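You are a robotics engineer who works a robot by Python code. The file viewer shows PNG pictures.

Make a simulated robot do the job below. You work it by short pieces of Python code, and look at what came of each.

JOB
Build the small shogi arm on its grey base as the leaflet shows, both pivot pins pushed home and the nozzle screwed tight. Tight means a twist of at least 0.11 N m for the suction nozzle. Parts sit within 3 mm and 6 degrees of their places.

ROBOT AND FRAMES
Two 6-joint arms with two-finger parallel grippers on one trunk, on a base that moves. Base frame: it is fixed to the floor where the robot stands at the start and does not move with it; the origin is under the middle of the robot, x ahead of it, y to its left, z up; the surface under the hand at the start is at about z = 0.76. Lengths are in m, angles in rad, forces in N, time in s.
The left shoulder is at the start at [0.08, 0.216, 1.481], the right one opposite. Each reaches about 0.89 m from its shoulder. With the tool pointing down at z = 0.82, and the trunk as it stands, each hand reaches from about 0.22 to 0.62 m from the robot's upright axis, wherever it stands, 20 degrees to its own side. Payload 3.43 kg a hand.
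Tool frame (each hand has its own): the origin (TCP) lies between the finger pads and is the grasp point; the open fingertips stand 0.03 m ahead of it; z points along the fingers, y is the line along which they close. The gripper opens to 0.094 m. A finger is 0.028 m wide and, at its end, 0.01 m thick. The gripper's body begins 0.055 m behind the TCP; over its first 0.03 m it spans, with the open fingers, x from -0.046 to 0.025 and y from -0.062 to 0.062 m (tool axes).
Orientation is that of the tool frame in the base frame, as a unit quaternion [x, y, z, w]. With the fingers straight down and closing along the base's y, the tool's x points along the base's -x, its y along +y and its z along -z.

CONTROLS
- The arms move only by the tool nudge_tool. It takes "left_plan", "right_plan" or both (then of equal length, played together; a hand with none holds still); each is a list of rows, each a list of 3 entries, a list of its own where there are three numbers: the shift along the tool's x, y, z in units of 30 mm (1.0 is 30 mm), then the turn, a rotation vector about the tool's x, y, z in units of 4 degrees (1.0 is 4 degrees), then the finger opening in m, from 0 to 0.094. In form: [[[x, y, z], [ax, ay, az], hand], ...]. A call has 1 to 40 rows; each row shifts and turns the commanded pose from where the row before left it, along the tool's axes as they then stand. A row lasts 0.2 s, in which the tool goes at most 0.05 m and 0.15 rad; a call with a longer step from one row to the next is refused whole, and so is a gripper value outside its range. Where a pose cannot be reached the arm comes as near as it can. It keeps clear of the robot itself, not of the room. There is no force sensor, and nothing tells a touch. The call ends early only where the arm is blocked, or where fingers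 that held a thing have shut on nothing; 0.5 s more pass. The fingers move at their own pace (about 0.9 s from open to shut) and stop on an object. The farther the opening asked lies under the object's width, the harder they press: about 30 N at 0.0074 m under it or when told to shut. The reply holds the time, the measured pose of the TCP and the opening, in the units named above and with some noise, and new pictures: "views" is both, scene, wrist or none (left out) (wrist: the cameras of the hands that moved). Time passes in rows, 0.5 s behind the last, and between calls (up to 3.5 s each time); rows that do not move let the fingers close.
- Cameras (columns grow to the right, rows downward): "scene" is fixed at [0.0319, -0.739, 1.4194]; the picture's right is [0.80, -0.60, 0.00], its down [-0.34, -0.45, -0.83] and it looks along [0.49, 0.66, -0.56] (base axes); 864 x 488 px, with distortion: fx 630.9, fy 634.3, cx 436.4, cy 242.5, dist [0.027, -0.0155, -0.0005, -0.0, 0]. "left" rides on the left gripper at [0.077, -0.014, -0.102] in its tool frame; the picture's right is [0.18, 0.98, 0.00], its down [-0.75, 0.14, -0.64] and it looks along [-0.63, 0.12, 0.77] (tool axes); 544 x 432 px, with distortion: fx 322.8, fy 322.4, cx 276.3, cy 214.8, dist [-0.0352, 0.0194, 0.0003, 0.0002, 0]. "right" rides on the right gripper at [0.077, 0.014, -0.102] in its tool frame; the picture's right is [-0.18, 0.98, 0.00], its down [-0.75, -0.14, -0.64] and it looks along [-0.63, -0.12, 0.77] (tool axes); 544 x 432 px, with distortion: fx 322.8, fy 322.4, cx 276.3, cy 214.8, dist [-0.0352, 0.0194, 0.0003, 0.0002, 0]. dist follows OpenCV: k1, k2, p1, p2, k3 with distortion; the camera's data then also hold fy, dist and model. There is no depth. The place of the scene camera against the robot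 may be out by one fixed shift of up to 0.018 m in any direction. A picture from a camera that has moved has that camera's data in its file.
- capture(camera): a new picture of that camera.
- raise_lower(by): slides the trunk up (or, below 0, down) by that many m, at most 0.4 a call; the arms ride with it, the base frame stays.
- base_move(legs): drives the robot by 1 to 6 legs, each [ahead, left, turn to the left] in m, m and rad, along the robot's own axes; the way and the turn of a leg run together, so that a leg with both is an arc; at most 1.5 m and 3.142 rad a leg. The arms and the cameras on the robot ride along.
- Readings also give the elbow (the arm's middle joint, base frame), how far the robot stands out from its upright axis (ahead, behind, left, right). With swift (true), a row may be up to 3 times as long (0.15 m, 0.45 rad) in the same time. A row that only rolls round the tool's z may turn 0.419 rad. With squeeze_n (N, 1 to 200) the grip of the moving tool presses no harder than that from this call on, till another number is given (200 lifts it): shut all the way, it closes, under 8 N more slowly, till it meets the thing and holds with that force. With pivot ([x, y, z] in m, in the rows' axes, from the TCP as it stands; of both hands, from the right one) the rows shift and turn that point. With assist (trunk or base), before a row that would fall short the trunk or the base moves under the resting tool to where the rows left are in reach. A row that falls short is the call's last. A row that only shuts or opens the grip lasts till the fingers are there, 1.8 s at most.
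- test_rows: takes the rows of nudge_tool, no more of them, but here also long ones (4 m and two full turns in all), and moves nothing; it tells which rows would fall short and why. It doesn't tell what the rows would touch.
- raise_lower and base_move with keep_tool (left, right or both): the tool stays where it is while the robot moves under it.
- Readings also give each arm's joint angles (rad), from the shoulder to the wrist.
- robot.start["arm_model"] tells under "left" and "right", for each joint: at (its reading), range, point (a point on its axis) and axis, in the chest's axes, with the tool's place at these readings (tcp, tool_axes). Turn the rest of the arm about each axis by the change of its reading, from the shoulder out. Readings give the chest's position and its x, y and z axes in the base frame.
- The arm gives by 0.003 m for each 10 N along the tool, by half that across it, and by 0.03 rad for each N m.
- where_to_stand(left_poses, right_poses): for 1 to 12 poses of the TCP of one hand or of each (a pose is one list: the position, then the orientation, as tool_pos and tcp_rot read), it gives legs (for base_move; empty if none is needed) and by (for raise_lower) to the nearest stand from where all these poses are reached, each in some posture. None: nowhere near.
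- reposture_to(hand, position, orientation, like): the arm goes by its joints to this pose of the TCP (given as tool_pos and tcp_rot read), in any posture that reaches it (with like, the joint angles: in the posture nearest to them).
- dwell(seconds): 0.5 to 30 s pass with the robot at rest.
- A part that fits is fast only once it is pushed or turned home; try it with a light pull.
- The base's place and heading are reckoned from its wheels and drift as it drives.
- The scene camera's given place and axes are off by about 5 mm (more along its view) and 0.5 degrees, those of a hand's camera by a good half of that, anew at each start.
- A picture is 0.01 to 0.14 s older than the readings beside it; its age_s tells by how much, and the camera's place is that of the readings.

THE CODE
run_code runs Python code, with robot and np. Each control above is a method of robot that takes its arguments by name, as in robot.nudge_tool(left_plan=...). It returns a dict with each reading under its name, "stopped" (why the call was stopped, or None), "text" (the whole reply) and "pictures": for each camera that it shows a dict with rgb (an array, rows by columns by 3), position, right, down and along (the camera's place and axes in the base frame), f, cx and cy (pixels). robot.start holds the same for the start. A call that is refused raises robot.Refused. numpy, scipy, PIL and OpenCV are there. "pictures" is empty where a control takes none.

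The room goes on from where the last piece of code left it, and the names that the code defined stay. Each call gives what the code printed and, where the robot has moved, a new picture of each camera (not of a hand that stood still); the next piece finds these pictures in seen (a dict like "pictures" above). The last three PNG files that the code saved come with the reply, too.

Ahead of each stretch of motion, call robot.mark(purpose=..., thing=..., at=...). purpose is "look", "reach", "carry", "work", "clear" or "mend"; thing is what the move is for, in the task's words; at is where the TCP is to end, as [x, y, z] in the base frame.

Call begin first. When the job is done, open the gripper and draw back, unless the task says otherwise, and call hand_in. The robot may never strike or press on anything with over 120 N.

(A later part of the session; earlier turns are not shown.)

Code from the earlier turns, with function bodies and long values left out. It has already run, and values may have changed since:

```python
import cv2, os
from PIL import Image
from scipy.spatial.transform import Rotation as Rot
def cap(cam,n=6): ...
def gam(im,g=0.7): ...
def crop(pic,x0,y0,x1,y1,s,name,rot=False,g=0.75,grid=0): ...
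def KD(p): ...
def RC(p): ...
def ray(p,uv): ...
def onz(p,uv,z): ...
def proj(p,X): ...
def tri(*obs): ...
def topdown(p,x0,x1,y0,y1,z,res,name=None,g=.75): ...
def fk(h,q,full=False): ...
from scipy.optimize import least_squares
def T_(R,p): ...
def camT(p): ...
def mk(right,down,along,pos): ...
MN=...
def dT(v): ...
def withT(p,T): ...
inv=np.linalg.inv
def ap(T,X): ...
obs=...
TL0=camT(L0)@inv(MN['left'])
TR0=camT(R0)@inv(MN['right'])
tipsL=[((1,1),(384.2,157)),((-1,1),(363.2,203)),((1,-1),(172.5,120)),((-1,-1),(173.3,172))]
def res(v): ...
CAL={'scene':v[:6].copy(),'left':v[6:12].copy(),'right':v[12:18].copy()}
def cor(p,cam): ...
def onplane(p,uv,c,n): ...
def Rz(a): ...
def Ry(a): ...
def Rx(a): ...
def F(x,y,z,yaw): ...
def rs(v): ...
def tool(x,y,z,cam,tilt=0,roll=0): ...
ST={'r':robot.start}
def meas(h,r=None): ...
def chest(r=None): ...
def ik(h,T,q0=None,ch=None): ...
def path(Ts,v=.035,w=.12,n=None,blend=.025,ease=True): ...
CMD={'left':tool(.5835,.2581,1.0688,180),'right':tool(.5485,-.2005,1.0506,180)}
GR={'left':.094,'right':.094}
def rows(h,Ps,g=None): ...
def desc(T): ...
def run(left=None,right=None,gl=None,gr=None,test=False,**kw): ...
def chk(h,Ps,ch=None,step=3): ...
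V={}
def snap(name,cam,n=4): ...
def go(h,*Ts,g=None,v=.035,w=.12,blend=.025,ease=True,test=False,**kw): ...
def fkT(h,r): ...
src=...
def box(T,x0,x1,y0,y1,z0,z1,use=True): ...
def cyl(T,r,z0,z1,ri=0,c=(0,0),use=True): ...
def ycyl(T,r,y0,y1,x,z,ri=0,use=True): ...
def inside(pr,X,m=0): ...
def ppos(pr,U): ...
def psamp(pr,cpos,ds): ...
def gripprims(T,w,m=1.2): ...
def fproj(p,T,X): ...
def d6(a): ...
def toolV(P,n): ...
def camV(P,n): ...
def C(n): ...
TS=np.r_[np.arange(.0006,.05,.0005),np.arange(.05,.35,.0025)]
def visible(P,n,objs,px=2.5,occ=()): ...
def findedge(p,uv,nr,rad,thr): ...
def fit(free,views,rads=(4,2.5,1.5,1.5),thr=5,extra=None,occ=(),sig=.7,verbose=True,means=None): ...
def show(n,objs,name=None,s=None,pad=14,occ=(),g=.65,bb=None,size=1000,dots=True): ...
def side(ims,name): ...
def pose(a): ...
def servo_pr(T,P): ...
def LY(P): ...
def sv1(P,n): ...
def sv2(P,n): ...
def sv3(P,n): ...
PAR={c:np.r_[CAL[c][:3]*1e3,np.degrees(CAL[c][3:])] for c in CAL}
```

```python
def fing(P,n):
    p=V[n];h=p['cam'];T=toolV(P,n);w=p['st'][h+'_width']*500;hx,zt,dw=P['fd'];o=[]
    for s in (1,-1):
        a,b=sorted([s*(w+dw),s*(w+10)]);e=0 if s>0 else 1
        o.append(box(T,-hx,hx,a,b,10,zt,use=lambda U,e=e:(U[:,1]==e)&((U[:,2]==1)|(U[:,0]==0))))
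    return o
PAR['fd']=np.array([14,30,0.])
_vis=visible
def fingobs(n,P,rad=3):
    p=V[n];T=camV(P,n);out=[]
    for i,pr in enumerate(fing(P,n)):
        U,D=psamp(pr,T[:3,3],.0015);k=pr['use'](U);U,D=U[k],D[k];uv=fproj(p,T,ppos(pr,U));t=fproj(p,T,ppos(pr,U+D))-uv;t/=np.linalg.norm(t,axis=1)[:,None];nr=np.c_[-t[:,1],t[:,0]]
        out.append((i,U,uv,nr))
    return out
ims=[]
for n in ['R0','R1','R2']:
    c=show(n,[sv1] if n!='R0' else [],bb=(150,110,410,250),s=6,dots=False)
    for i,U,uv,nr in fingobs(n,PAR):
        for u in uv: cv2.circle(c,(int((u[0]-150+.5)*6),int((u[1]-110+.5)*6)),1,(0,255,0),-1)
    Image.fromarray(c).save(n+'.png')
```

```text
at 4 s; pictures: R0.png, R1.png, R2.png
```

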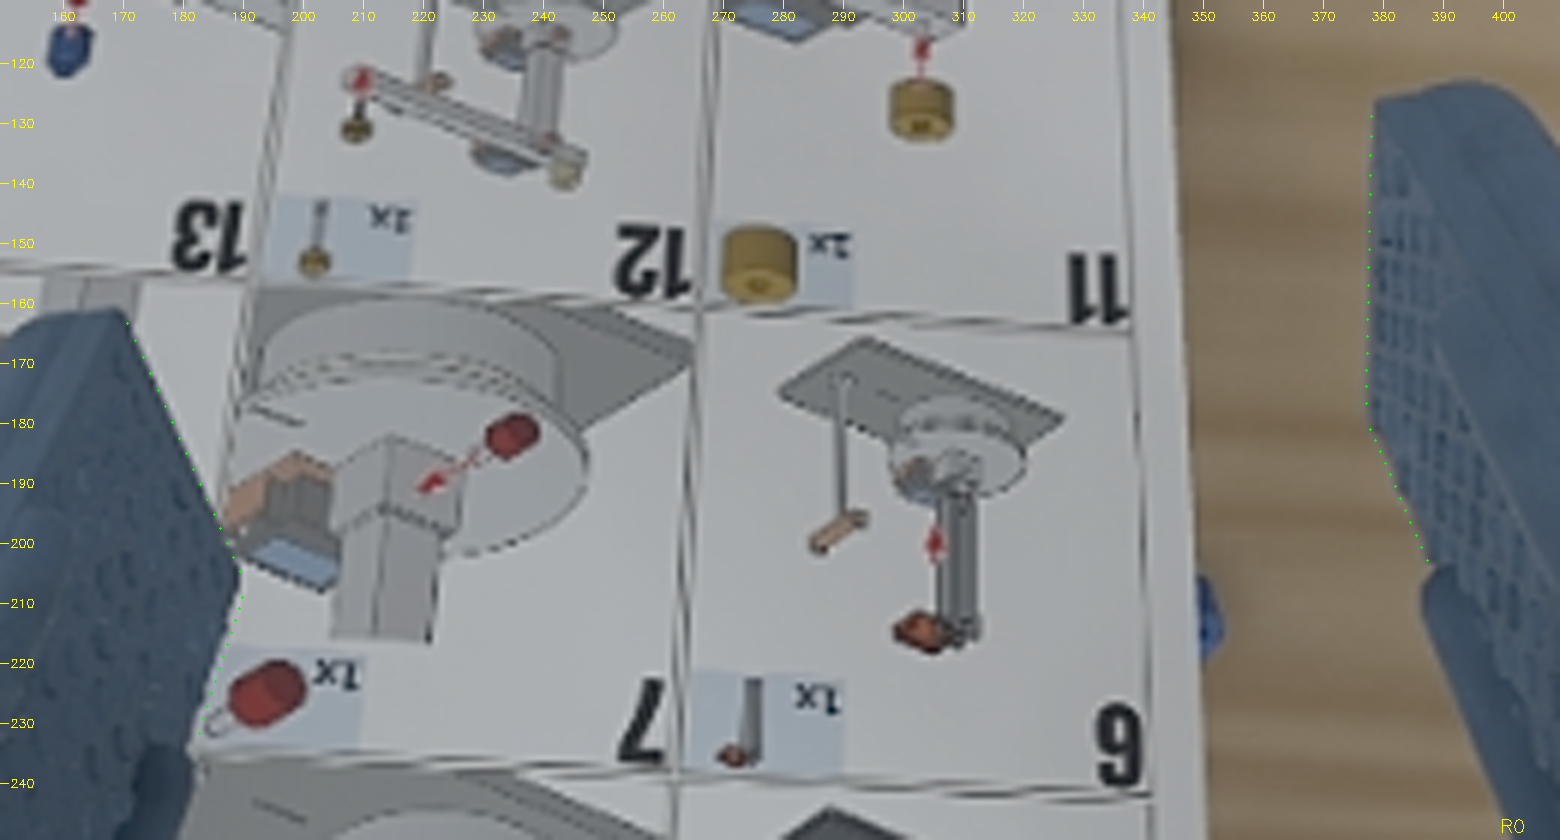

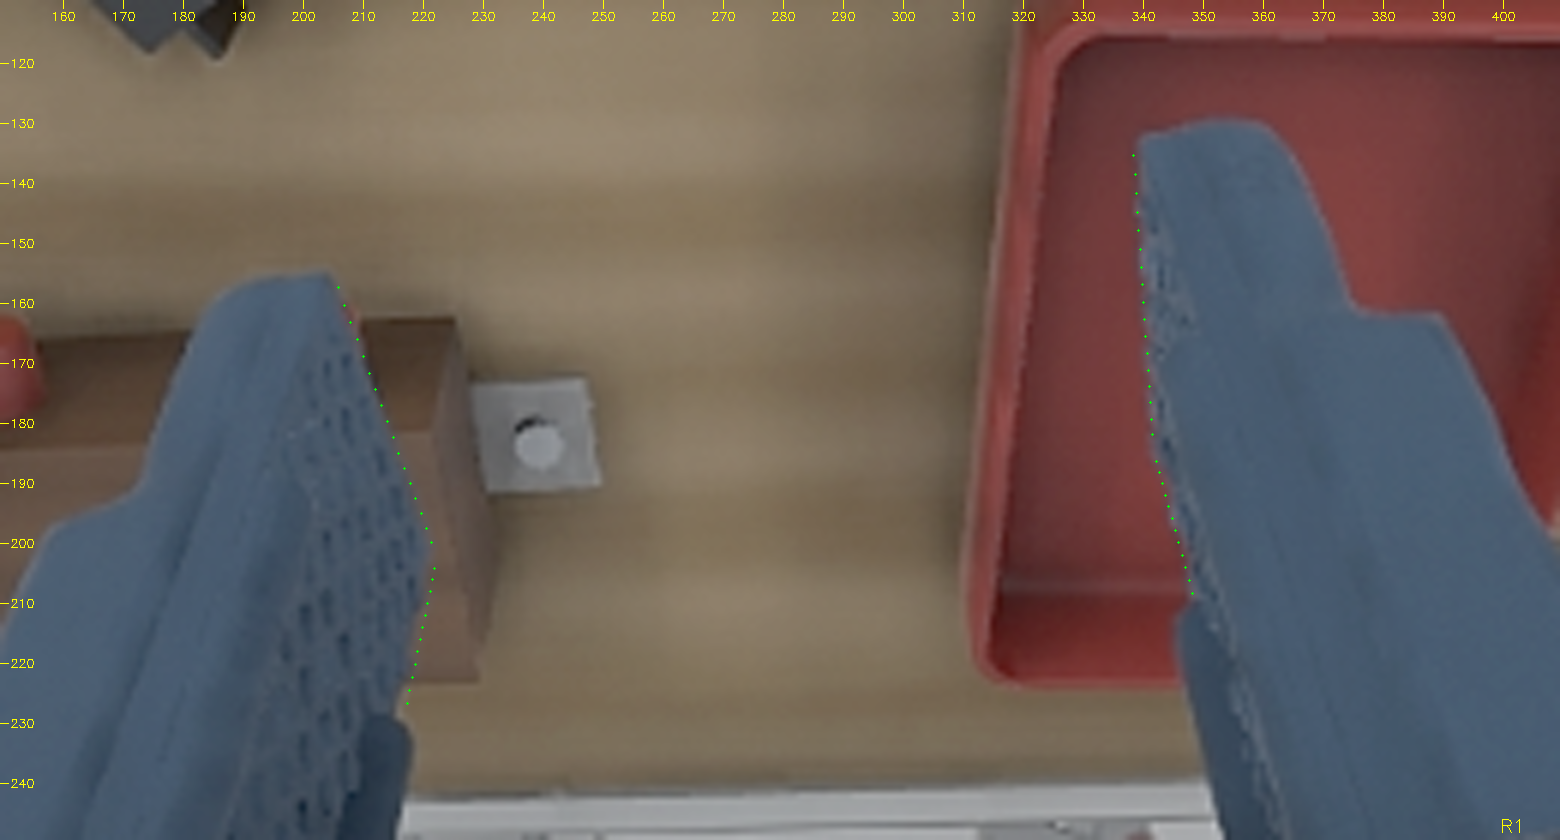

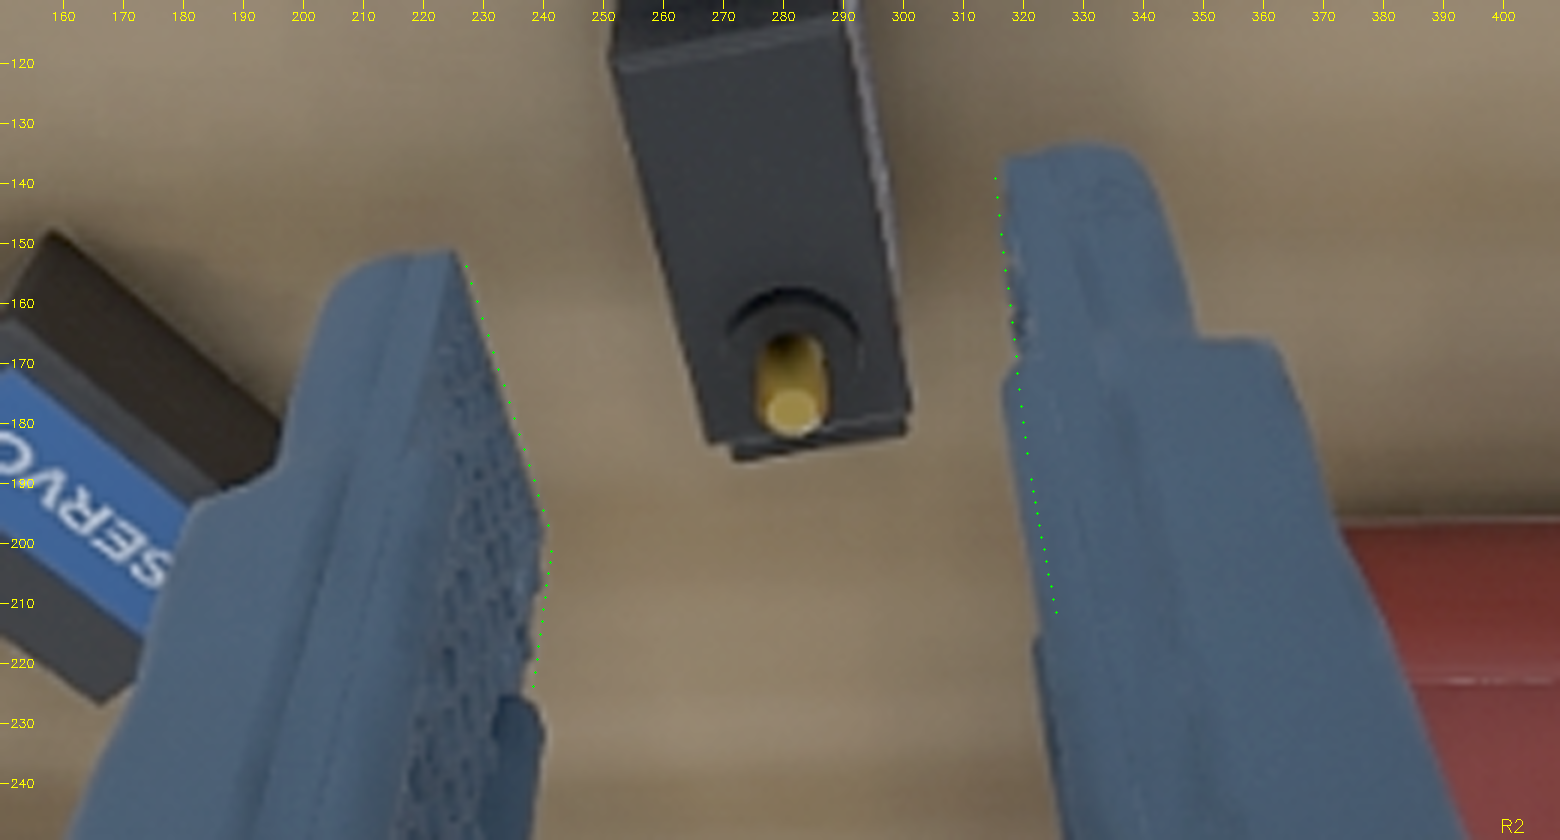

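```python
TIPS={'R0':[((1,1),(378.6,126)),((-1,1),(377.5,180)),((1,-1),(169.8,161)),((-1,-1),(189.5,205.5))],
'R1':[((1,1),(339.2,132)),((1,-1),(204.3,154.8)),((-1,-1),(221.5,201.5))],'R2':[((1,1),(316.4,135.5)),((1,-1),(225.1,151)),((-1,-1),(240.3,198.5))],'L0':tipsL}
def tipres(P):
    r=[];hx,zt,dw=P['fd']
    for n,tp in TIPS.items():
        p=V[n];h=p['cam'];T=MN[h]@d6(P[h]);w=p['st'][h+'_width']*500+dw
        X=np.array([[a*hx,b*w,zt] for (a,b),_ in tp])*1e-3;wt=np.array([.25 if a>0 else .6 for (a,b),_ in tp])
        r.append(((fproj(p,T,X)-[uv for _,uv in tp])/wt[:,None]).ravel())
    return np.concatenate(r)
PT={n:{k+'0':uv for k,uv in o.items()} for n,o in obs.items()}
PT['lf6']['R1']=(109.3,280.7);PT['lf7']['R1']=(216.7,280.3);PT['tube']['R1']=(90.5,245.7);PT['blk']['R1']=(229,223);PT['post']['R1']=(506,292.3);PT['mk1']['R1']=(534.5,281.7)
def tripts(P,pts=None):
    Ts={};out={};r=[]
    for nm,o in (pts or PT).items():
        A=np.zeros((3,3));b=np.zeros(3)
        for n,uv in o.items():
            if n not in Ts: Ts[n]=camV(P,n)
            key=(n,tuple(uv))
            if key not in RAYC: RAYC[key]=RC(V[n]).T@ray(V[n],uv)
        wts={n:1. for n in o}
        for it in range(2):
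            A=np.zeros((3,3));b=np.zeros(3)
            for n,uv in o.items():
                d=Ts[n][:3,:3]@RAYC[(n,tuple(uv))];M=(np.eye(3)-np.outer(d,d))*wts[n];A+=M;b+=M@Ts[n][:3,3]
            X=np.linalg.solve(A,b);wts={n:(V[n]['f']/np.linalg.norm(X-Ts[n][:3,3]))**2 for n in o}
        out[nm]=X;r+=[fproj(V[n],Ts[n],X)-uv for n,uv in o.items()]
    return out,np.concatenate(r)
RAYC={}
def rob(e): return np.sign(e)*np.sqrt(4*np.log1p(e*e/4))
def ex(P): return np.r_[tipres(P),rob(tripts(P)[1]/.4)]
c=C('R1');print(onz(c,[(225.3,162.3),(35.5,172.7)],.7597),onz(c,[(221.5,181),(16,192),(229,223)],.792))
print(tri((c,np.array((221.5,181))),(C('S1'),np.array((486.7,382.7)))))
for n in ['R0','R1','R2','L0']: PAR['v'+n]=np.zeros(6)
VS=[.6,.6,.6,.1,.1,.1]
Z6={k:np.zeros(6) for k in ['left','right','scene']}
CS=[3,3,3,.3,.3,.3]
fit({'sv1':[5,5,3,5],'sv3':[5,5,3,5],'svd':1,'right':CS,'left':CS,'scene':[12,12,12,.5,.5,.5],'fd':[.3,.2,.4],'vR0':VS,'vR1':VS,'vR2':VS},{'R1':[sv1,sv3],'R2':[sv1,sv3],'S1':[sv1,sv3]},extra=ex,means=Z6)
o,r=tripts(PAR);print(r.round(1),tipres(PAR).round(1))
```

```text
[[ 0.4598 -0.2828  0.7597]
 [ 0.4136 -0.4846  0.7597]] [[ 0.4615 -0.2834  0.792 ]
 [ 0.4152 -0.4877  0.792 ]
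 [ 0.5146 -0.2964  0.792 ]]
(array([ 0.4607, -0.2827,  0.7944]), [array([0.1, 0.5]), array([-0.3,  0.3])])
{'R1': (305, 0.19), 'R2': (399, 0.21), 'S1': (203, 0.22)}
  sv1 [ 354.27 -206.9   759.49   -7.05] +- [0.57 0.5  1.06 0.15]
  sv3 [ 371.25 -293.48  757.09   21.65] +- [0.6  0.62 1.02 0.21]
  svd [39.9  19.55 34.67 54.14 18.23 26.59 26.62 10.08  9.82] +- [0.17 0.1  0.18 0.22 0.19 0.22 0.22 0.16 0.26]
  right [-1.64 -2.5  -2.01  0.26  0.73  0.01] +- [0.35 0.37 0.55 0.13 0.13 0.06]
  left [-0.32 -0.91  0.59  0.28  0.06 -0.12] +- [0.59 0.51 0.48 0.19 0.2  0.08]
  scene [10.22 -9.21 -4.21  1.07 -0.3   0.82] +- [2.63 2.27 2.38 0.14 0.15 0.15]
  fd [13.75 29.99  0.84] +- [0.09 0.2  0.12]
  vR0 [-0.02 -0.41 -0.23  0.03 -0.04  0.07] +- [0.54 0.53 0.49 0.07 0.08 0.07]
  vR1 [-0.31  0.45 -0.06 -0.12 -0.05 -0.04] +- [0.47 0.47 0.42 0.07 0.08 0.07]
  vR2 [ 0.06 -0.07  0.02 -0.06  0.05 -0.04] +- [0.5  0.47 0.47 0.08 0.08 0.07]
[-0.   0.  -0.   0.   0.1 -0.   0.1 -0.5  0.   0.4 -0.3 -0.   0.   0.1 -0.   0.1 -0.3 -0.   0.3 -0.2  0.1 -0.2 -0.  -0.  -0.   0.  -0.3  0.1 -0.1  0.2  0.
 -0.   0.  -0.   0.1 -0.1  0.  -0.1 -0.1  0.1 -0.   0.1  0.2 -0.2 -0.  -0.2  0.1 -0.1  0.  -0.1  0.   0.   0.1 -0.1 -0.1  0.1  0.   0.1  0.1 -0.1 -0.   0.1
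 -0.5  0.5 -0.2  0.1  0.3  0.5  0.1  0.  -0.2 -0.1  0.2 -0.   0.1 -0.   0.  -0.1 -0.   0.2  0.1  0.  -0.   0.1 -0.5  0.3 -0.2  0.3] [-0.8 -1.1 -0.4 -3.6 -1.5 -0.9  0.2  1.2  0.5  0.5 -0.  -0.  -0.5 -0.2  0.4  1.6  1.6  0.7 -0.  -0.  -0.2 -0.7 -0.1  0.3  0.2 -0.4 -0.1  2.8]
at 4 s; pictures: none, as the robot has not moved
```

```python
def hold(h,g,n=1,**kw): return run(**{h:[CMD[h].copy()]*n,'g'+h[0]:g},**kw)
def down_close(h,*Ts,g=0.,v=.02,**kw):
    Ps=path([CMD[h]]+list(Ts),v=v);gs=[GR[h]]*(len(Ps)+1)+[g];Ps=Ps+[Ps[-1]]*2
    return run(**{h:Ps,'g'+h[0]:gs},**kw)
r=down_close('right',tool(.3547,-.2074,.816,172.9),views='wrist')
print('at reply',desc(camT(r['pictures']['right'])@inv(MN['right'])))
p=snap('R3','right');snap('S3','scene');print(desc(toolV(PAR,'R3')));print(r['text'])
show('R3',[sv1,sv3],'a.png',size=1500)
```

```text
right rows 6 [ 0.3557 -0.2074  0.8163] az 172.89 zdir [ 0.  0. -1.] err mm [1.  0.  0.3] rot [ 0.    0.   -0.01] w 0.0192 q [-0.028, -0.18, 0.0, 1.56, 0.0, -1.381, 0.152]
t 5.7 chest [0.0002, -0.0004, 1.4806] stopped None
at reply [ 0.3538 -0.2075  0.8153] az 172.89 zdir [-0.0028  0.0001 -1.    ]
[ 0.3538 -0.2075  0.8153] az 172.89 zdir [-0.0028  0.0001 -1.    ]
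t: 5.7
left_tool_pos: [0.5843, 0.2581, 1.0678]
left_tcp_rot: [0.0, 1.0, 0.0, 0.0]
left_width: 0.0939
left_joint angles: [0.084, 0.482, 0.0, 1.513, 0.0, -1.995, -0.084]
left_elbow: [0.2831, 0.2327, 1.1785]
right_tool_pos: [0.3557, -0.2074, 0.8163]
right_tcp_rot: [0.062, 0.998, 0.0, 0.0]
right_width: 0.0192
right_joint angles: [-0.028, -0.18, 0.0, 1.56, 0.0, -1.381, 0.152]
right_elbow: [0.0511, -0.2149, 1.1198]
right joints allow a turn about the tool's z of: [2.793, -3.142]
trunk travel left (down, up): [-0.812, 0.028]
robot x, y, heading: [0.0006, -0.0031, 0.0]
stands out: [0.63, 0.332, 0.32, 0.304]
chest position: [0.0002, -0.0004, 1.4806]
chest axes: [[1.0, 0.0, -0.0002], [0.0, 1.0, 0.0], [0.0002, 0.0, 1.0]]
at 6 s; pictures: scene, right, a.png
```

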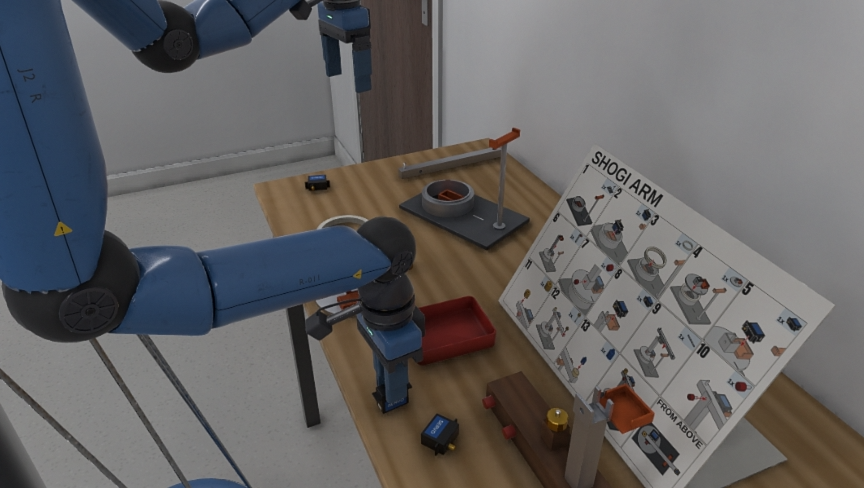

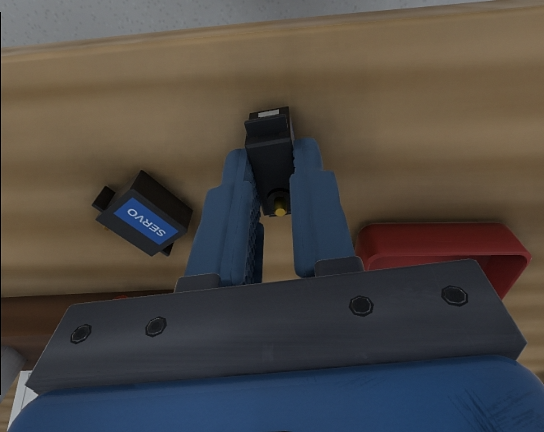

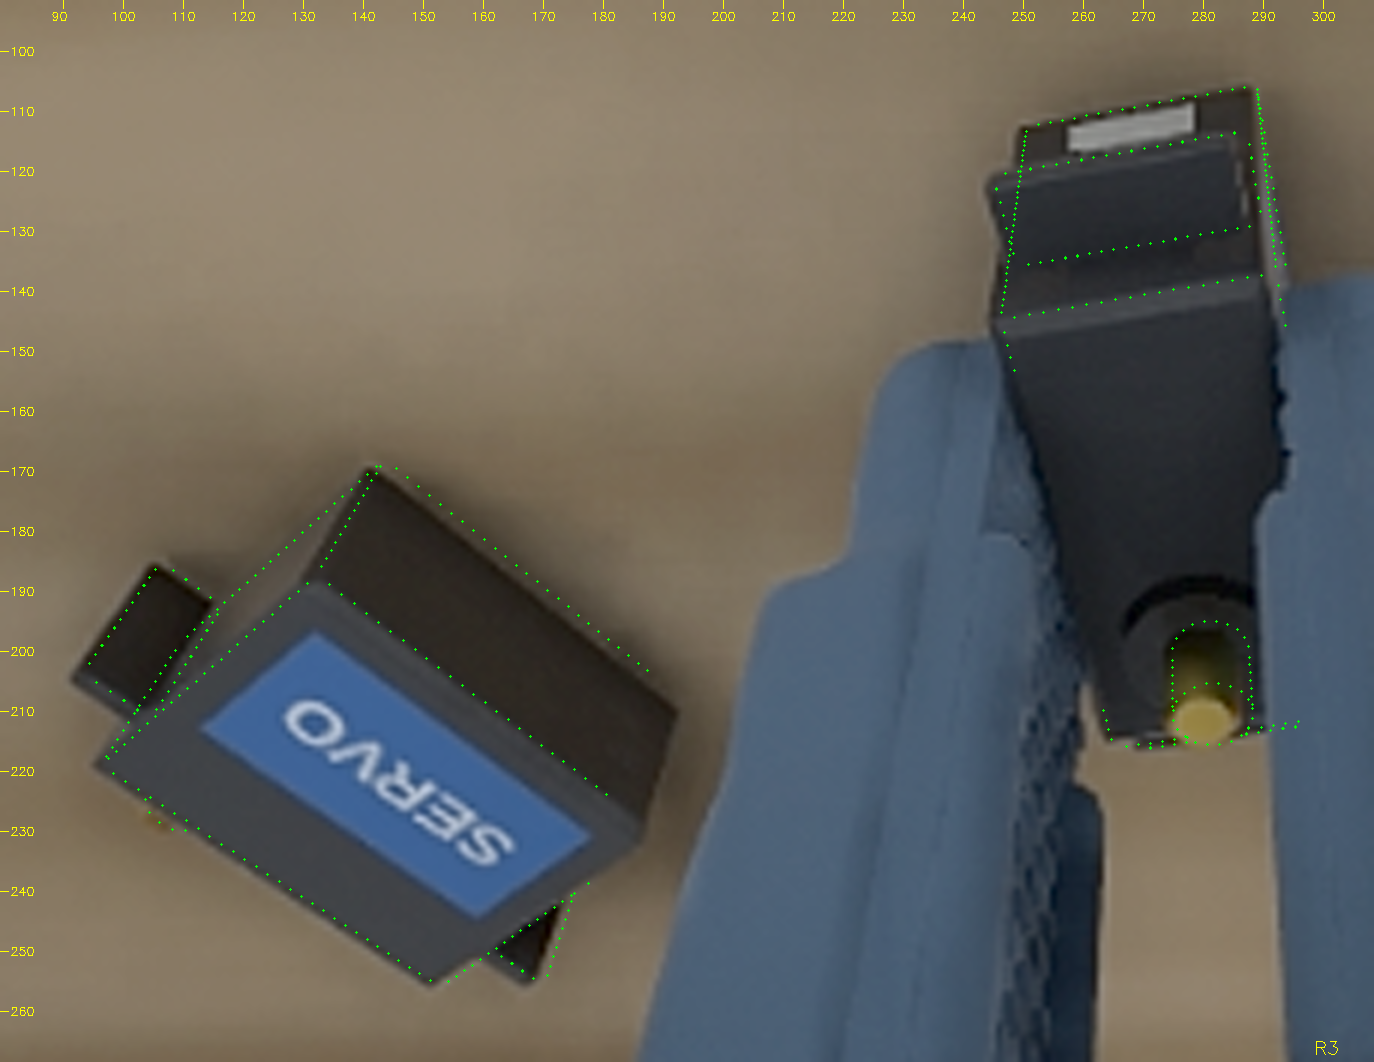

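```python
for n in ['R0','R1','R2','R3']:
    p=V[n];print(n,'\n cam ',desc(camT(p)@inv(MN['right'])),'\n meas',desc(meas('right',p['st'])),'\n fk  ',desc(fkT('right',p['st'])),'\n cmd ',desc(p['cmd']['right']))
def lab3(P,n):
    a=P['lab'];return [box(pose(P['sv3']),a[0],a[1],a[2],a[3],20,20.01,use=lambda U:U[:,2]==1)]
def tedge(P,n): return [box(pose(np.r_[P['te'][0],-200,P['sv3'][2],P['te'][1]]),0,50,-200,200,-.01,0,use=lambda U:(U[:,0]==0)&(U[:,2]==1))]
def blk(P,n):
    a=P['blkd'];return [box(pose(P['blk']),0,a[0],-a[1],0,0,a[2])]
PAR['lab']=np.array([-17,17,-3,15.]);PAR['te']=np.array([296,-13.]);PAR['blk']=np.array([460,-282.5,759.5,-12.8]);PAR['blkd']=np.array([55,208,34.]);PAR['sv3'][2]=758
side([show(n,[lab3,blk],size=800) for n in ['R1','R2']],'a.png')
crop(V['R2'],340,180,520,270,8,'b.png',grid=10);crop(V['R3'],340,200,544,310,7,'c.png',grid=10)
```

```text
R0 
 cam  [ 0.5483 -0.1998  1.0503] az -179.95 zdir [ 0.0008  0.0004 -1.    ] 
 meas [ 0.548  -0.2012  1.05  ] az 180.00 zdir [ 0.002  0.    -1.   ] 
 fk   [ 0.5488 -0.2006  1.051 ] az 179.99 zdir [-0.001  -0.0001 -1.    ] 
 cmd  [ 0.5485 -0.2005  1.0506] az 180.00 zdir [ 0.  0. -1.]
R1 
 cam  [ 0.3844 -0.2072  0.9548] az 174.42 zdir [-0.0016  0.0053 -1.    ] 
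 meas [ 0.3861 -0.2052  0.9562] az 174.38 zdir [ 0.0001  0.002  -1.    ] 
 fk   [ 0.3861 -0.2059  0.956 ] az 174.40 zdir [ 0.002   0.0048 -1.    ] 
 cmd  [ 0.385 -0.206  0.955] az 174.50 zdir [ 0.  0. -1.]
R2 
 cam  [ 0.3531 -0.2081  0.8441] az 172.38 zdir [-0.0017  0.0016 -1.    ] 
 meas [ 0.3538 -0.2085  0.8454] az 172.43 zdir [ 0.  0. -1.] 
 fk   [ 0.3542 -0.2089  0.845 ] az 172.38 zdir [ 0.0001 -0.0001 -1.    ] 
 cmd  [ 0.3541 -0.2088  0.845 ] az 172.40 zdir [ 0.  0. -1.]
R3 
 cam  [ 0.3538 -0.2075  0.8153] az 172.89 zdir [-0.0028  0.0001 -1.    ] 
 meas [ 0.3557 -0.2074  0.8163] az 172.89 zdir [ 0.  0. -1.] 
 fk   [ 0.3558 -0.2083  0.8161] az 172.89 zdir [-0.0009 -0.0001 -1.    ] 
 cmd  [ 0.3547 -0.2074  0.816 ] az 172.90 zdir [ 0.  0. -1.]
at 6 s; pictures: a.png, b.png, c.png
```

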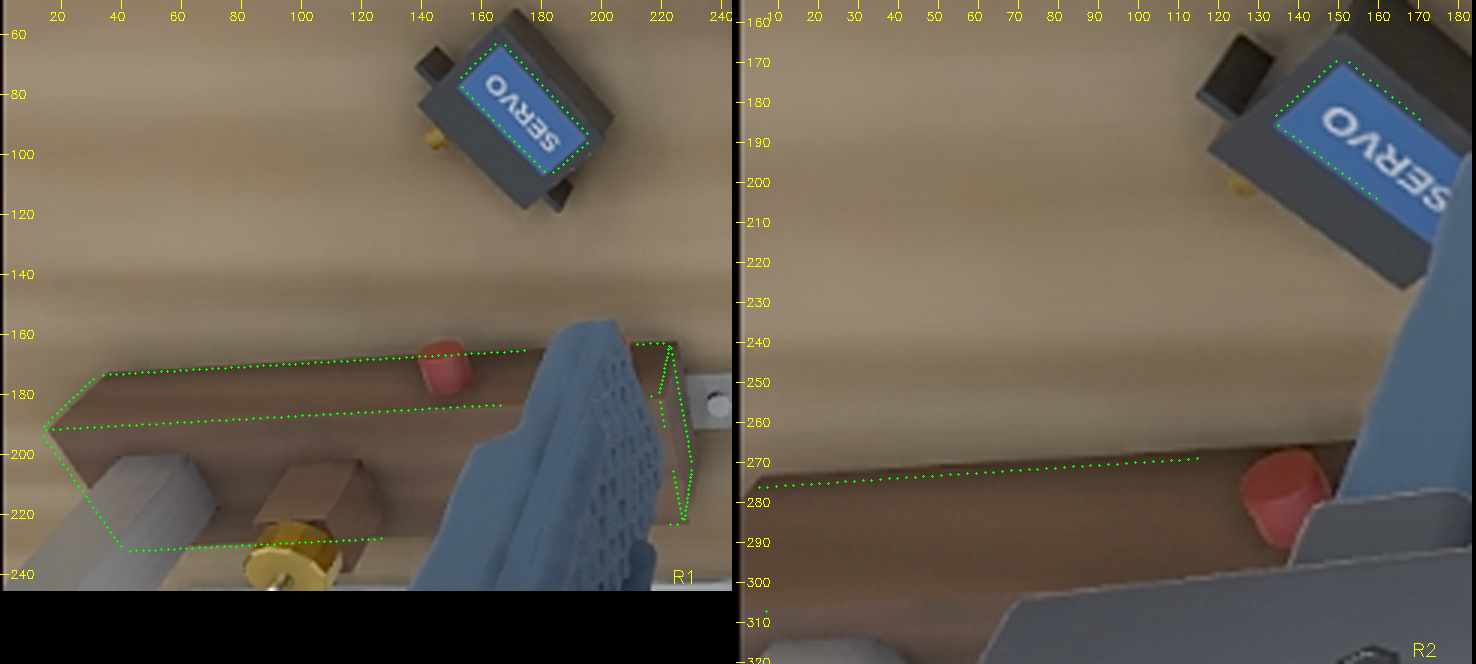

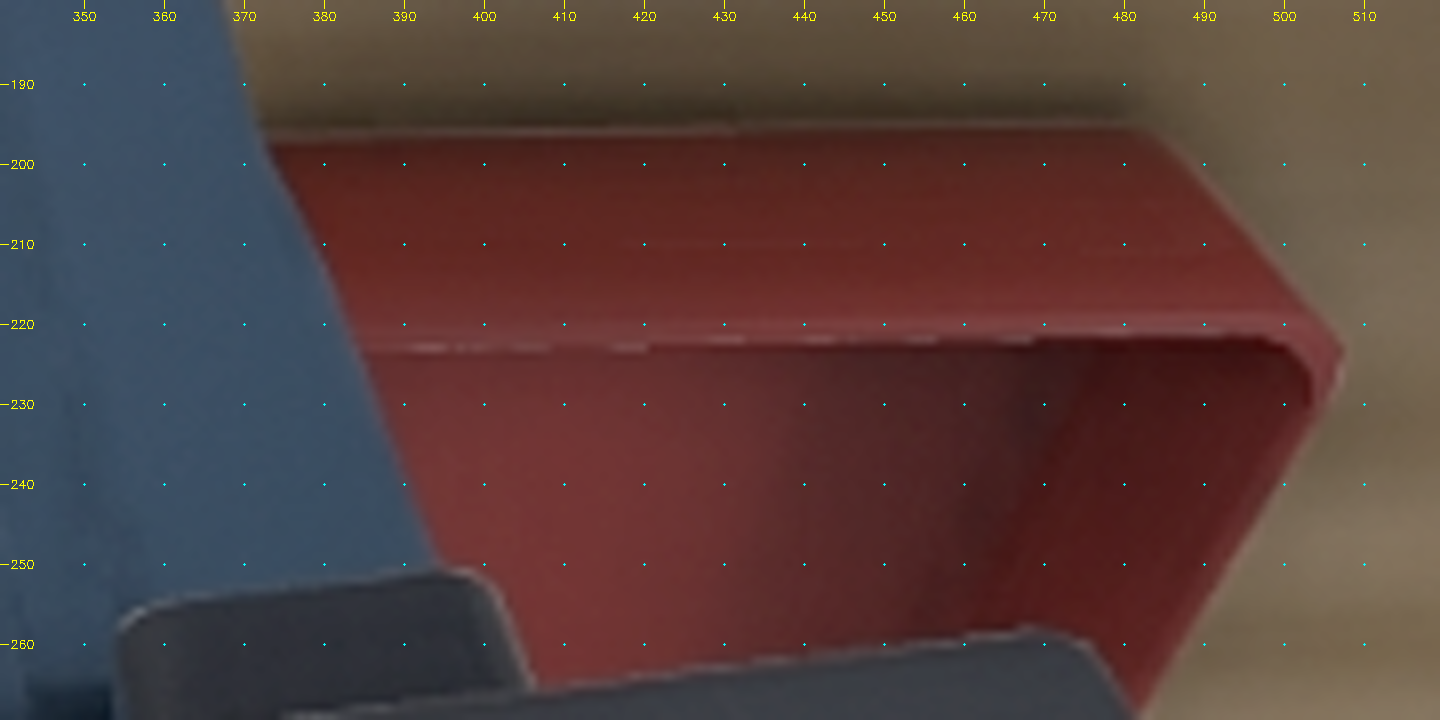

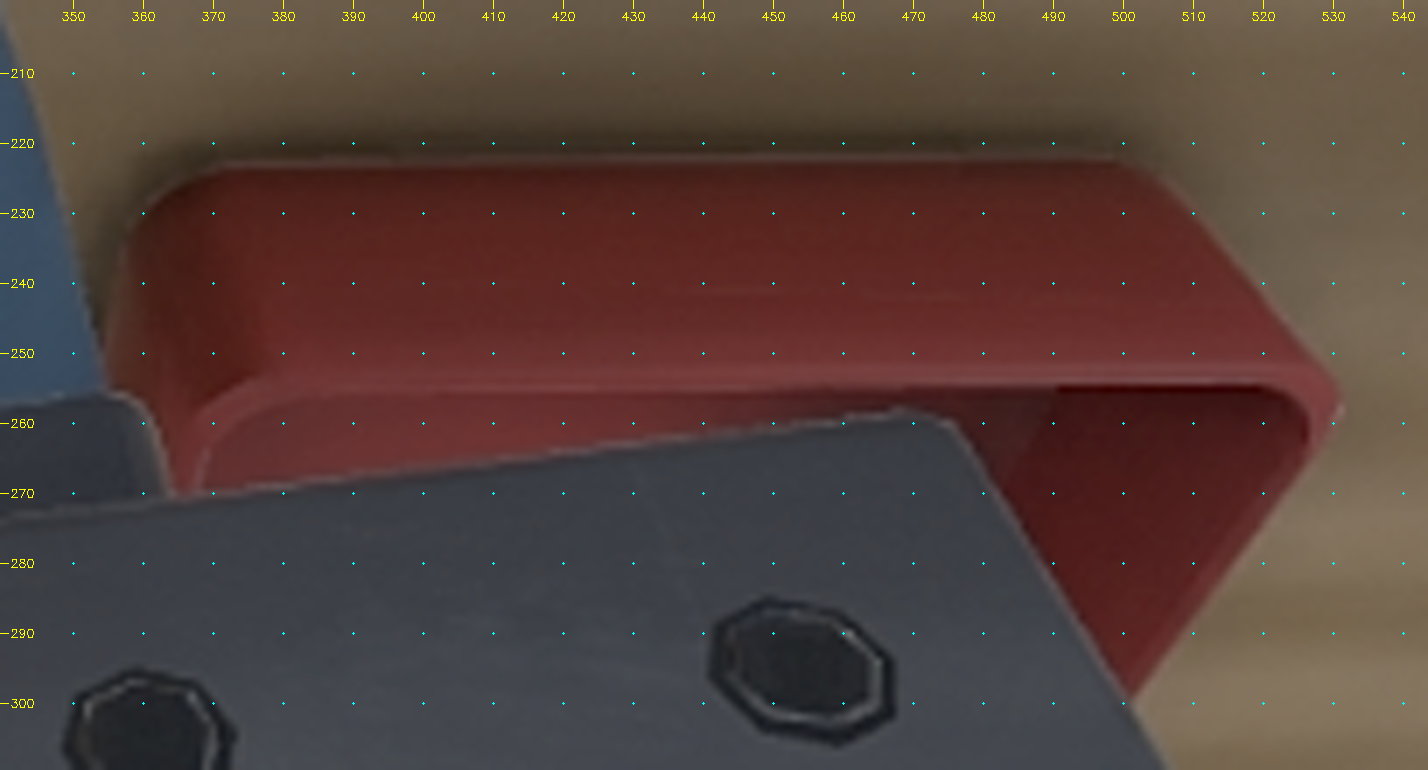

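```python
import copy
WT={'cam':1,'meas':0,'fk':0,'cmd':0}
def base_tool(n):
    p=V[n];key=tuple(WT.values())
    if p.get('bk')!=key:
        h=p['cam'];Ts=[camT(p)@inv(MN[h]),meas(h,p['st']),fkT(h,p['st']),p['cmd'][h]];w=np.array(key,float)
        if np.linalg.norm(Ts[3][:3,3]-Ts[2][:3,3])>.003 and w[:3].sum()>0: w[3]=0
        w/=w.sum()
        p['bt']=T_(Rot.from_matrix([T[:3,:3] for T in Ts]).mean(w).as_matrix(),sum(a*T[:3,3] for a,T in zip(w,Ts)));p['bk']=key
    return p['bt']
def toolV(P,n):
    p=V[n];T=base_tool(n)
    if 'v'+n in P: T=T@T_(np.eye(3),[0,0,-.1])@d6(P['v'+n])@T_(np.eye(3),[0,0,.1])
    if 'odo' in p: T=d6(P[p['odo']])@T
    return T
mid=lambda U:((U[:,0]>.15)&(U[:,0]<.85))|((U[:,1]>.15)&(U[:,1]<.85))
def tray(P,n):
    a=P['trd'];return [box(pose(P['tray']),0,a[0],0,a[1],0,a[2],use=lambda U:mid(U)&(((U[:,0]==0)&(U[:,2]==0))|((U[:,2]==1)&((U[:,1]==1)|(U[:,0]==1)))))]
def pins(P,n):
    a=P['pind'];T=pose(P['blk']);return [cyl(T@T_(Ry(90),[0,-y*1e-3,a[2]*1e-3]),a[3],-a[4],-a[5]) for y in a[:2]]
c=C('R1');print(onz(c,[(322,102),(422,104)],.7595),onz(c,[(436,114),(311,224)],.785))
PAR['tray']=np.array([445,-185,759.5,-15.]);PAR['trd']=np.array([130,100,25.]);PAR['pind']=np.array([22,77,22,7.5,16,2.])
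fit({'tray':[5,5,0,5],'trd':5,'te':[10,2],'pind':3,'blk':[3,3,1,1],'blkd':3,'lab':2},{'R0':[tray],'R1':[tray,blk,pins,lab3],'R2':[tray,tedge,blk,pins],'R3':[tray,tedge],'S1':[tray,tedge,blk,pins]},rads=(14,8,4,2))
show('R1',[tray,blk,pins,lab3],'a.png',size=1600);show('R2',[tray,blk,pins,tedge],'b.png',size=1600);show('S1',[tray,blk,pins],'c.png')
```

```text
[[ 0.4249 -0.1702  0.7595]
 [ 0.4525 -0.0791  0.7595]] [[ 0.4527 -0.0762  0.785 ]
 [ 0.5481 -0.2091  0.785 ]]
{'R0': (18, 0.2), 'R1': (253, 0.14), 'R2': (182, 0.41), 'R3': (155, 0.46), 'S1': (278, 0.22)}
  tray [ 447.57 -183.44  759.5   -17.49] +- [1.14 3.39 0.38]
  trd [124.21 102.26  30.26] +- [0.7  3.55 0.54]
  te [295.96 -12.38] +- [0.03 0.02]
  pind [20.62 75.49 22.01  7.25 13.32  1.09] +- [0.64 0.28 0.5  0.19 0.34 0.46]
  blk [ 461.63 -280.78  756.03  -12.99] +- [0.18 0.13 0.24 0.07]
  blkd [ 54.9  208.52  36.32] +- [0.23 0.38 0.24]
  lab [-16.27  15.87  -4.14  13.9 ] +- [0.21 0.23 0.19 0.18]
at 6 s; pictures: a.png, b.png, c.png
```

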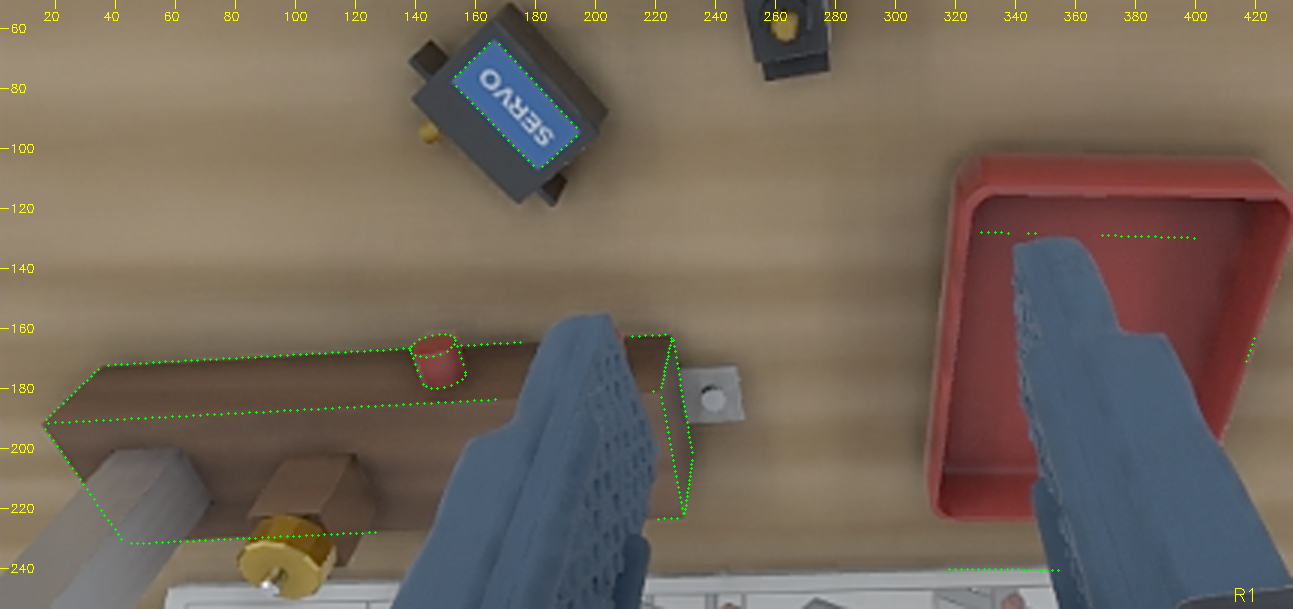

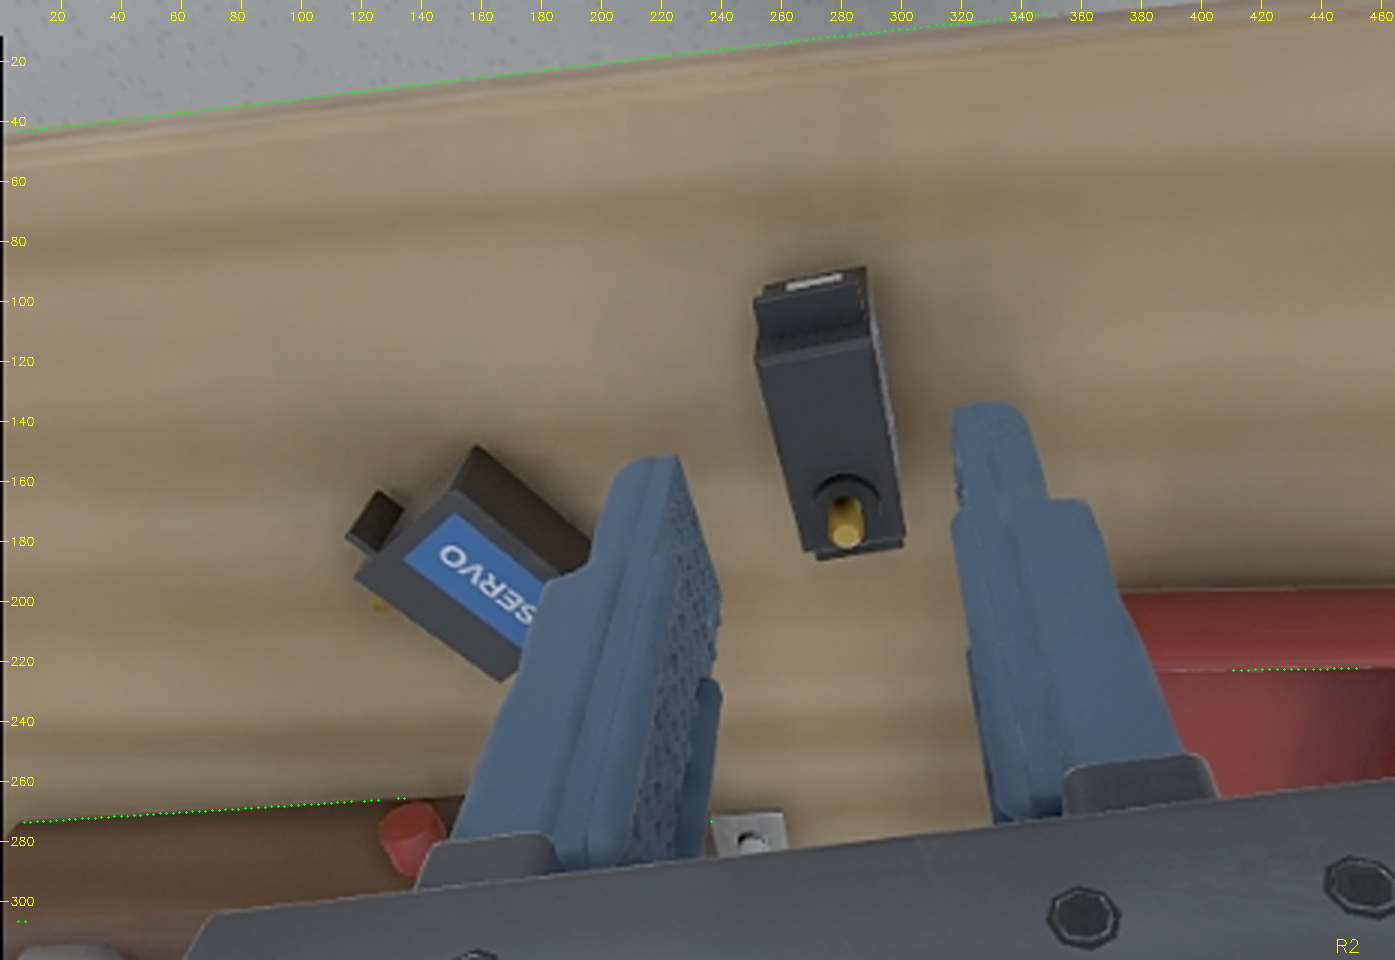

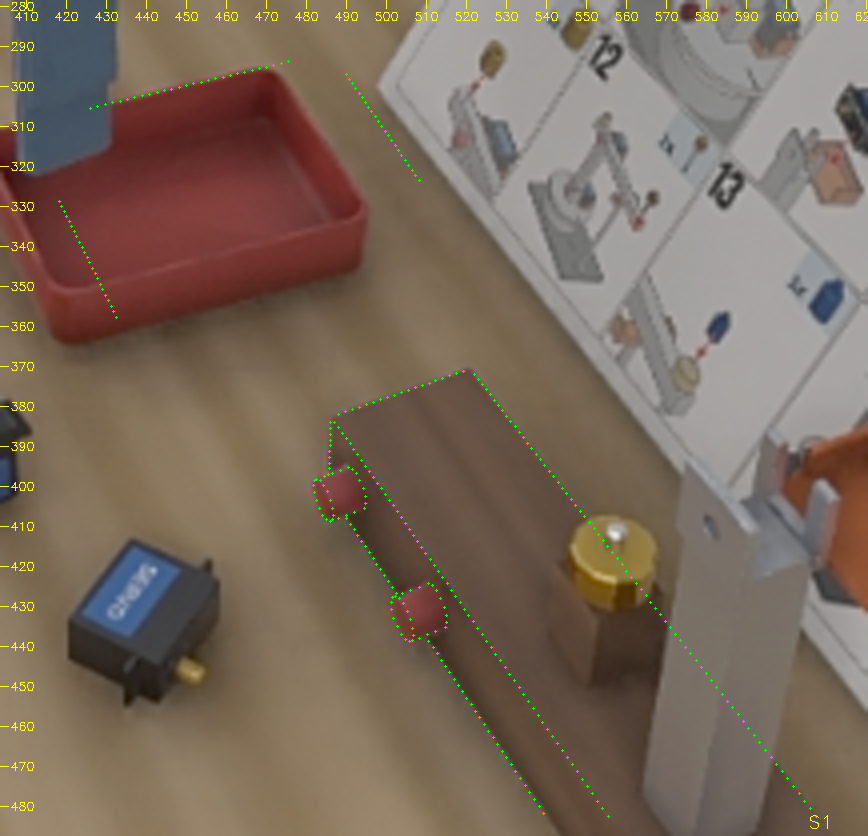

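```python
PAR['tray']=np.array([423,-177,758,-17.]);PAR['trd']=np.array([128,104,30.])
for n in ['R0','R1','R2','R3','L0']: PAR['v'+n]=np.zeros(6)
PAR['svd']=np.array([40,20,35.5,54,18.2,25,27.5,10,10.])
for k in ['sv1','sv3','blk']: PAR[k][2]=758
fit({'tray':[5,5,0,5],'trd':5},{'R0':[tray],'R1':[tray],'R2':[tray],'R3':[tray],'S0':[tray]},rads=(6,4,2))
PT['br0']={'R1':(247,172.5),'R2':(260.3,270.3)};PT['br1']={'R0':(202.5,9),'R1':(249.7,190.3)}
def ex(P): return np.r_[tipres(P),rob(tripts(P)[1]/.4),[(P[k][2]-P['sv1'][2])/.05 for k in ['sv3','blk']]]
P0=copy.deepcopy(PAR)
VW={'R0':[tray,blk],'R1':[sv1,sv3,lab3,tray,blk,pins],'R2':[sv1,sv3,lab3,tray,tedge,blk],'R3':[sv3,lab3,tray,tedge,blk],'S0':[sv1,sv3,lab3,tray,blk,pins]}
FR={'sv1':[5,5,3,5],'sv3':[5,5,3,5],'svd':[.3,.3,1,.5,.5,.05,.3,.3,.5],'right':CS,'left':CS,'scene':[12,12,12,.5,.5,.5],'fd':[.3,.2,.4],'tray':[5,5,1,5],'trd':5,'te':[10,2],'pind':3,'blk':[3,3,3,1],'blkd':3,'lab':2}
RES={}
for nm,w in [('cam',(1,0,0,0)),('meas',(0,1,0,0)),('fk',(0,0,1,0)),('mix',(1,1,1,0))]:
    PAR.update(copy.deepcopy(P0));WT.update(zip(WT,w))
    fit(dict(FR,vR0=VS,vR1=VS,vR2=VS,vR3=VS),VW,extra=ex,means=Z6,rads=(3,2,1.5),verbose=False)
    print(nm,'right',PAR['right'].round(2),'zt',PAR['sv1'][2],'chi',sum(((PAR['vR%d'%i]/VS)**2).sum() for i in range(4)))
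    for i in range(4): print('   ',PAR['vR%d'%i].round(2),desc(toolV(PAR,'R%d'%i)))
    RES[nm]=copy.deepcopy(PAR)
```

```text
{'R0': (34, 0.27), 'R1': (50, 0.73), 'R2': (23, 0.12), 'R3': (34, 0.12), 'S0': (60, 0.37)}
  tray [ 424.72 -178.11  758.    -16.64] +- [1.03 3.39 0.2 ]
  trd [124.07 103.38  30.69] +- [0.25 3.54 0.45]
cam right [ 0.37 -3.42 -2.21 -0.08  0.02 -0.18] zt 758.614717048132 chi 11.779291359636852
    [ 0.32 -0.03 -0.58 -0.    0.04  0.05] [ 0.5479 -0.1998  1.0508] az 179.99 zdir [ 0.      0.0004 -1.    ]
    [-0.36  1.15 -0.12 -0.08 -0.02 -0.02] [ 0.3849 -0.2059  0.9549] az 174.44 zdir [-0.0011  0.0067 -1.    ]
    [ 0.41 -0.39 -0.03  0.03 -0.05 -0.05] [ 0.3527 -0.2085  0.8442] az 172.43 zdir [-0.001   0.0009 -1.    ]
    [-0.65 -0.44  0.72  0.06 -0.04 -0.02] [ 0.3545 -0.2081  0.8146] az 172.92 zdir [-0.0022 -0.001  -1.    ]
meas right [-0.42 -2.7  -2.11  0.19  0.29 -0.07] zt 759.9194182272748 chi 15.972179630603613
    [-0.03  0.51 -0.57 -0.03 -0.02 -0.02] [ 0.5481 -0.2006  1.0506] az -179.98 zdir [ 0.0024  0.0005 -1.    ]
    [ 0.03 -0.66  0.16 -0.16  0.02 -0.02] [ 0.386  -0.2056  0.956 ] az 174.40 zdir [ 0.      0.0048 -1.    ]
    [-0.73  0.61  0.32  0.11  0.12 -0.02] [ 0.3544 -0.2082  0.8451] az 172.46 zdir [-0.0024 -0.0016 -1.    ]
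    [ 0.28 -0.26  0.08 -0.03 -0.17  0.11] [ 0.3557 -0.2076  0.8162] az 172.78 zdir [ 0.003   0.0001 -1.    ]
fk right [-0.14 -2.8  -2.22  0.15  0.2  -0.12] zt 759.9881128880777 chi 13.426494009295135
    [-0.02  0.17 -0.33 -0.03 -0.04 -0.04] [ 0.5489 -0.2003  1.0513] az -179.97 zdir [-0.0003  0.0003 -1.    ]
    [ 0.09 -0.41 -0.09 -0.09  0.05 -0.03] [ 0.3859 -0.2061  0.9561] az 174.42 zdir [ 0.0012  0.0065 -1.    ]
    [-0.63  0.51  0.19  0.1   0.13 -0.05] [ 0.3546 -0.2086  0.8448] az 172.43 zdir [-0.0024 -0.0016 -1.    ]
    [ 0.2  -0.03  0.13 -0.06 -0.19  0.14] [ 0.356  -0.2083  0.8159] az 172.76 zdir [ 0.0025  0.0004 -1.    ]
mix right [-0.29 -2.82 -2.22  0.14  0.25 -0.11] zt 759.1627315740055 chi 4.45902277247075
    [ 0.04  0.11 -0.36 -0.02 -0.03  0.01] [ 0.5484 -0.2004  1.0508] az -180.00 zdir [ 0.0011  0.0003 -1.    ]
    [-0.18  0.07 -0.2  -0.11  0.04 -0.02] [ 0.3856 -0.2058  0.9559] az 174.42 zdir [-0.0004  0.006  -1.    ]
    [-0.04  0.15 -0.21 -0.01  0.01  0.02] [ 0.3538 -0.2083  0.8451] az 172.38 zdir [-0.0006  0.0007 -1.    ]
    [-0.13 -0.16  0.65  0.06 -0.07 -0.  ] [ 0.3553 -0.208   0.8152] az 172.90 zdir [-0.0002 -0.0012 -1.    ]
at 6 s; pictures: none, as the robot has not moved
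```

```python
PAR.update(RES['mix']);WT.update(zip(WT,(1,1,1,0)))
def basem(P,n):
    T=pose(P['A']);a=P['bd'];b=P['pk'];r=P['rs']
    x0,x1,hy,th,Ro,Ri,Rl,H,Hl=a
    o=[box(T,x0,x1,-hy,hy,-th,0),cyl(T,Ro,0,H,Ri,use=lambda U:(U[:,1]==1)|(U[:,2]==0)),cyl(T,Rl,H,Hl,Ri,use=lambda U:(U[:,1]==1)|(U[:,2]==1))]
    cx,il,iw,t,h=b
    o+=[box(T,cx-il/2-t,cx+il/2+t,iw/2,iw/2+t,0,h),box(T,cx-il/2-t,cx+il/2+t,-iw/2-t,-iw/2,0,h),box(T,cx-il/2-t,cx-il/2,-iw/2,iw/2,0,h,use=lambda U:(U[:,1]>0)&(U[:,1]<1)),box(T,cx+il/2,cx+il/2+t,-iw/2,iw/2,0,h,use=lambda U:(U[:,1]>0)&(U[:,1]<1))]
    return o
def restm(P,n):
    T=pose(P['A']);px,pr,fr,fh,z0,z1,hw,hl,lt,z2=P['rs']
    return [cyl(T,pr,fh,z0,c=(px,0)),cyl(T,fr,0,fh,c=(px,0)),box(T,px-hw,px+hw,-hl,hl,z0,z1),box(T,px-hw,px+hw,hl-lt,hl,z1,z2),box(T,px-hw,px+hw,-hl,-hl+lt,z1,z2)]
PAR['A']=np.array([744.5,167.5,767,-79.4]);PAR['bd']=np.array([-75,158,70,8,51,41.5,44.5,34,39.]);PAR['pk']=np.array([10,41,21,3.5,24.]);PAR['rs']=np.array([135,5,11,4,182,190,8,35,4,197.])
def camm(P,n,h='right'):
    T=fkT(h,V[n]['st'])@MN[h];a=P['cm'];return [box(T,-a[0],a[0],-a[1],a[1],-a[2],a[3])]
PAR['cm']=np.array([15,12,35,0.])
show('S2',[basem,restm],'a.png');side([show(n,[camm],size=700,pad=25) for n in ['S2','S3']],'b.png');show('L0',[basem,restm],'c.png')
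```

```text
at 6 s; pictures: a.png, b.png, c.png
```

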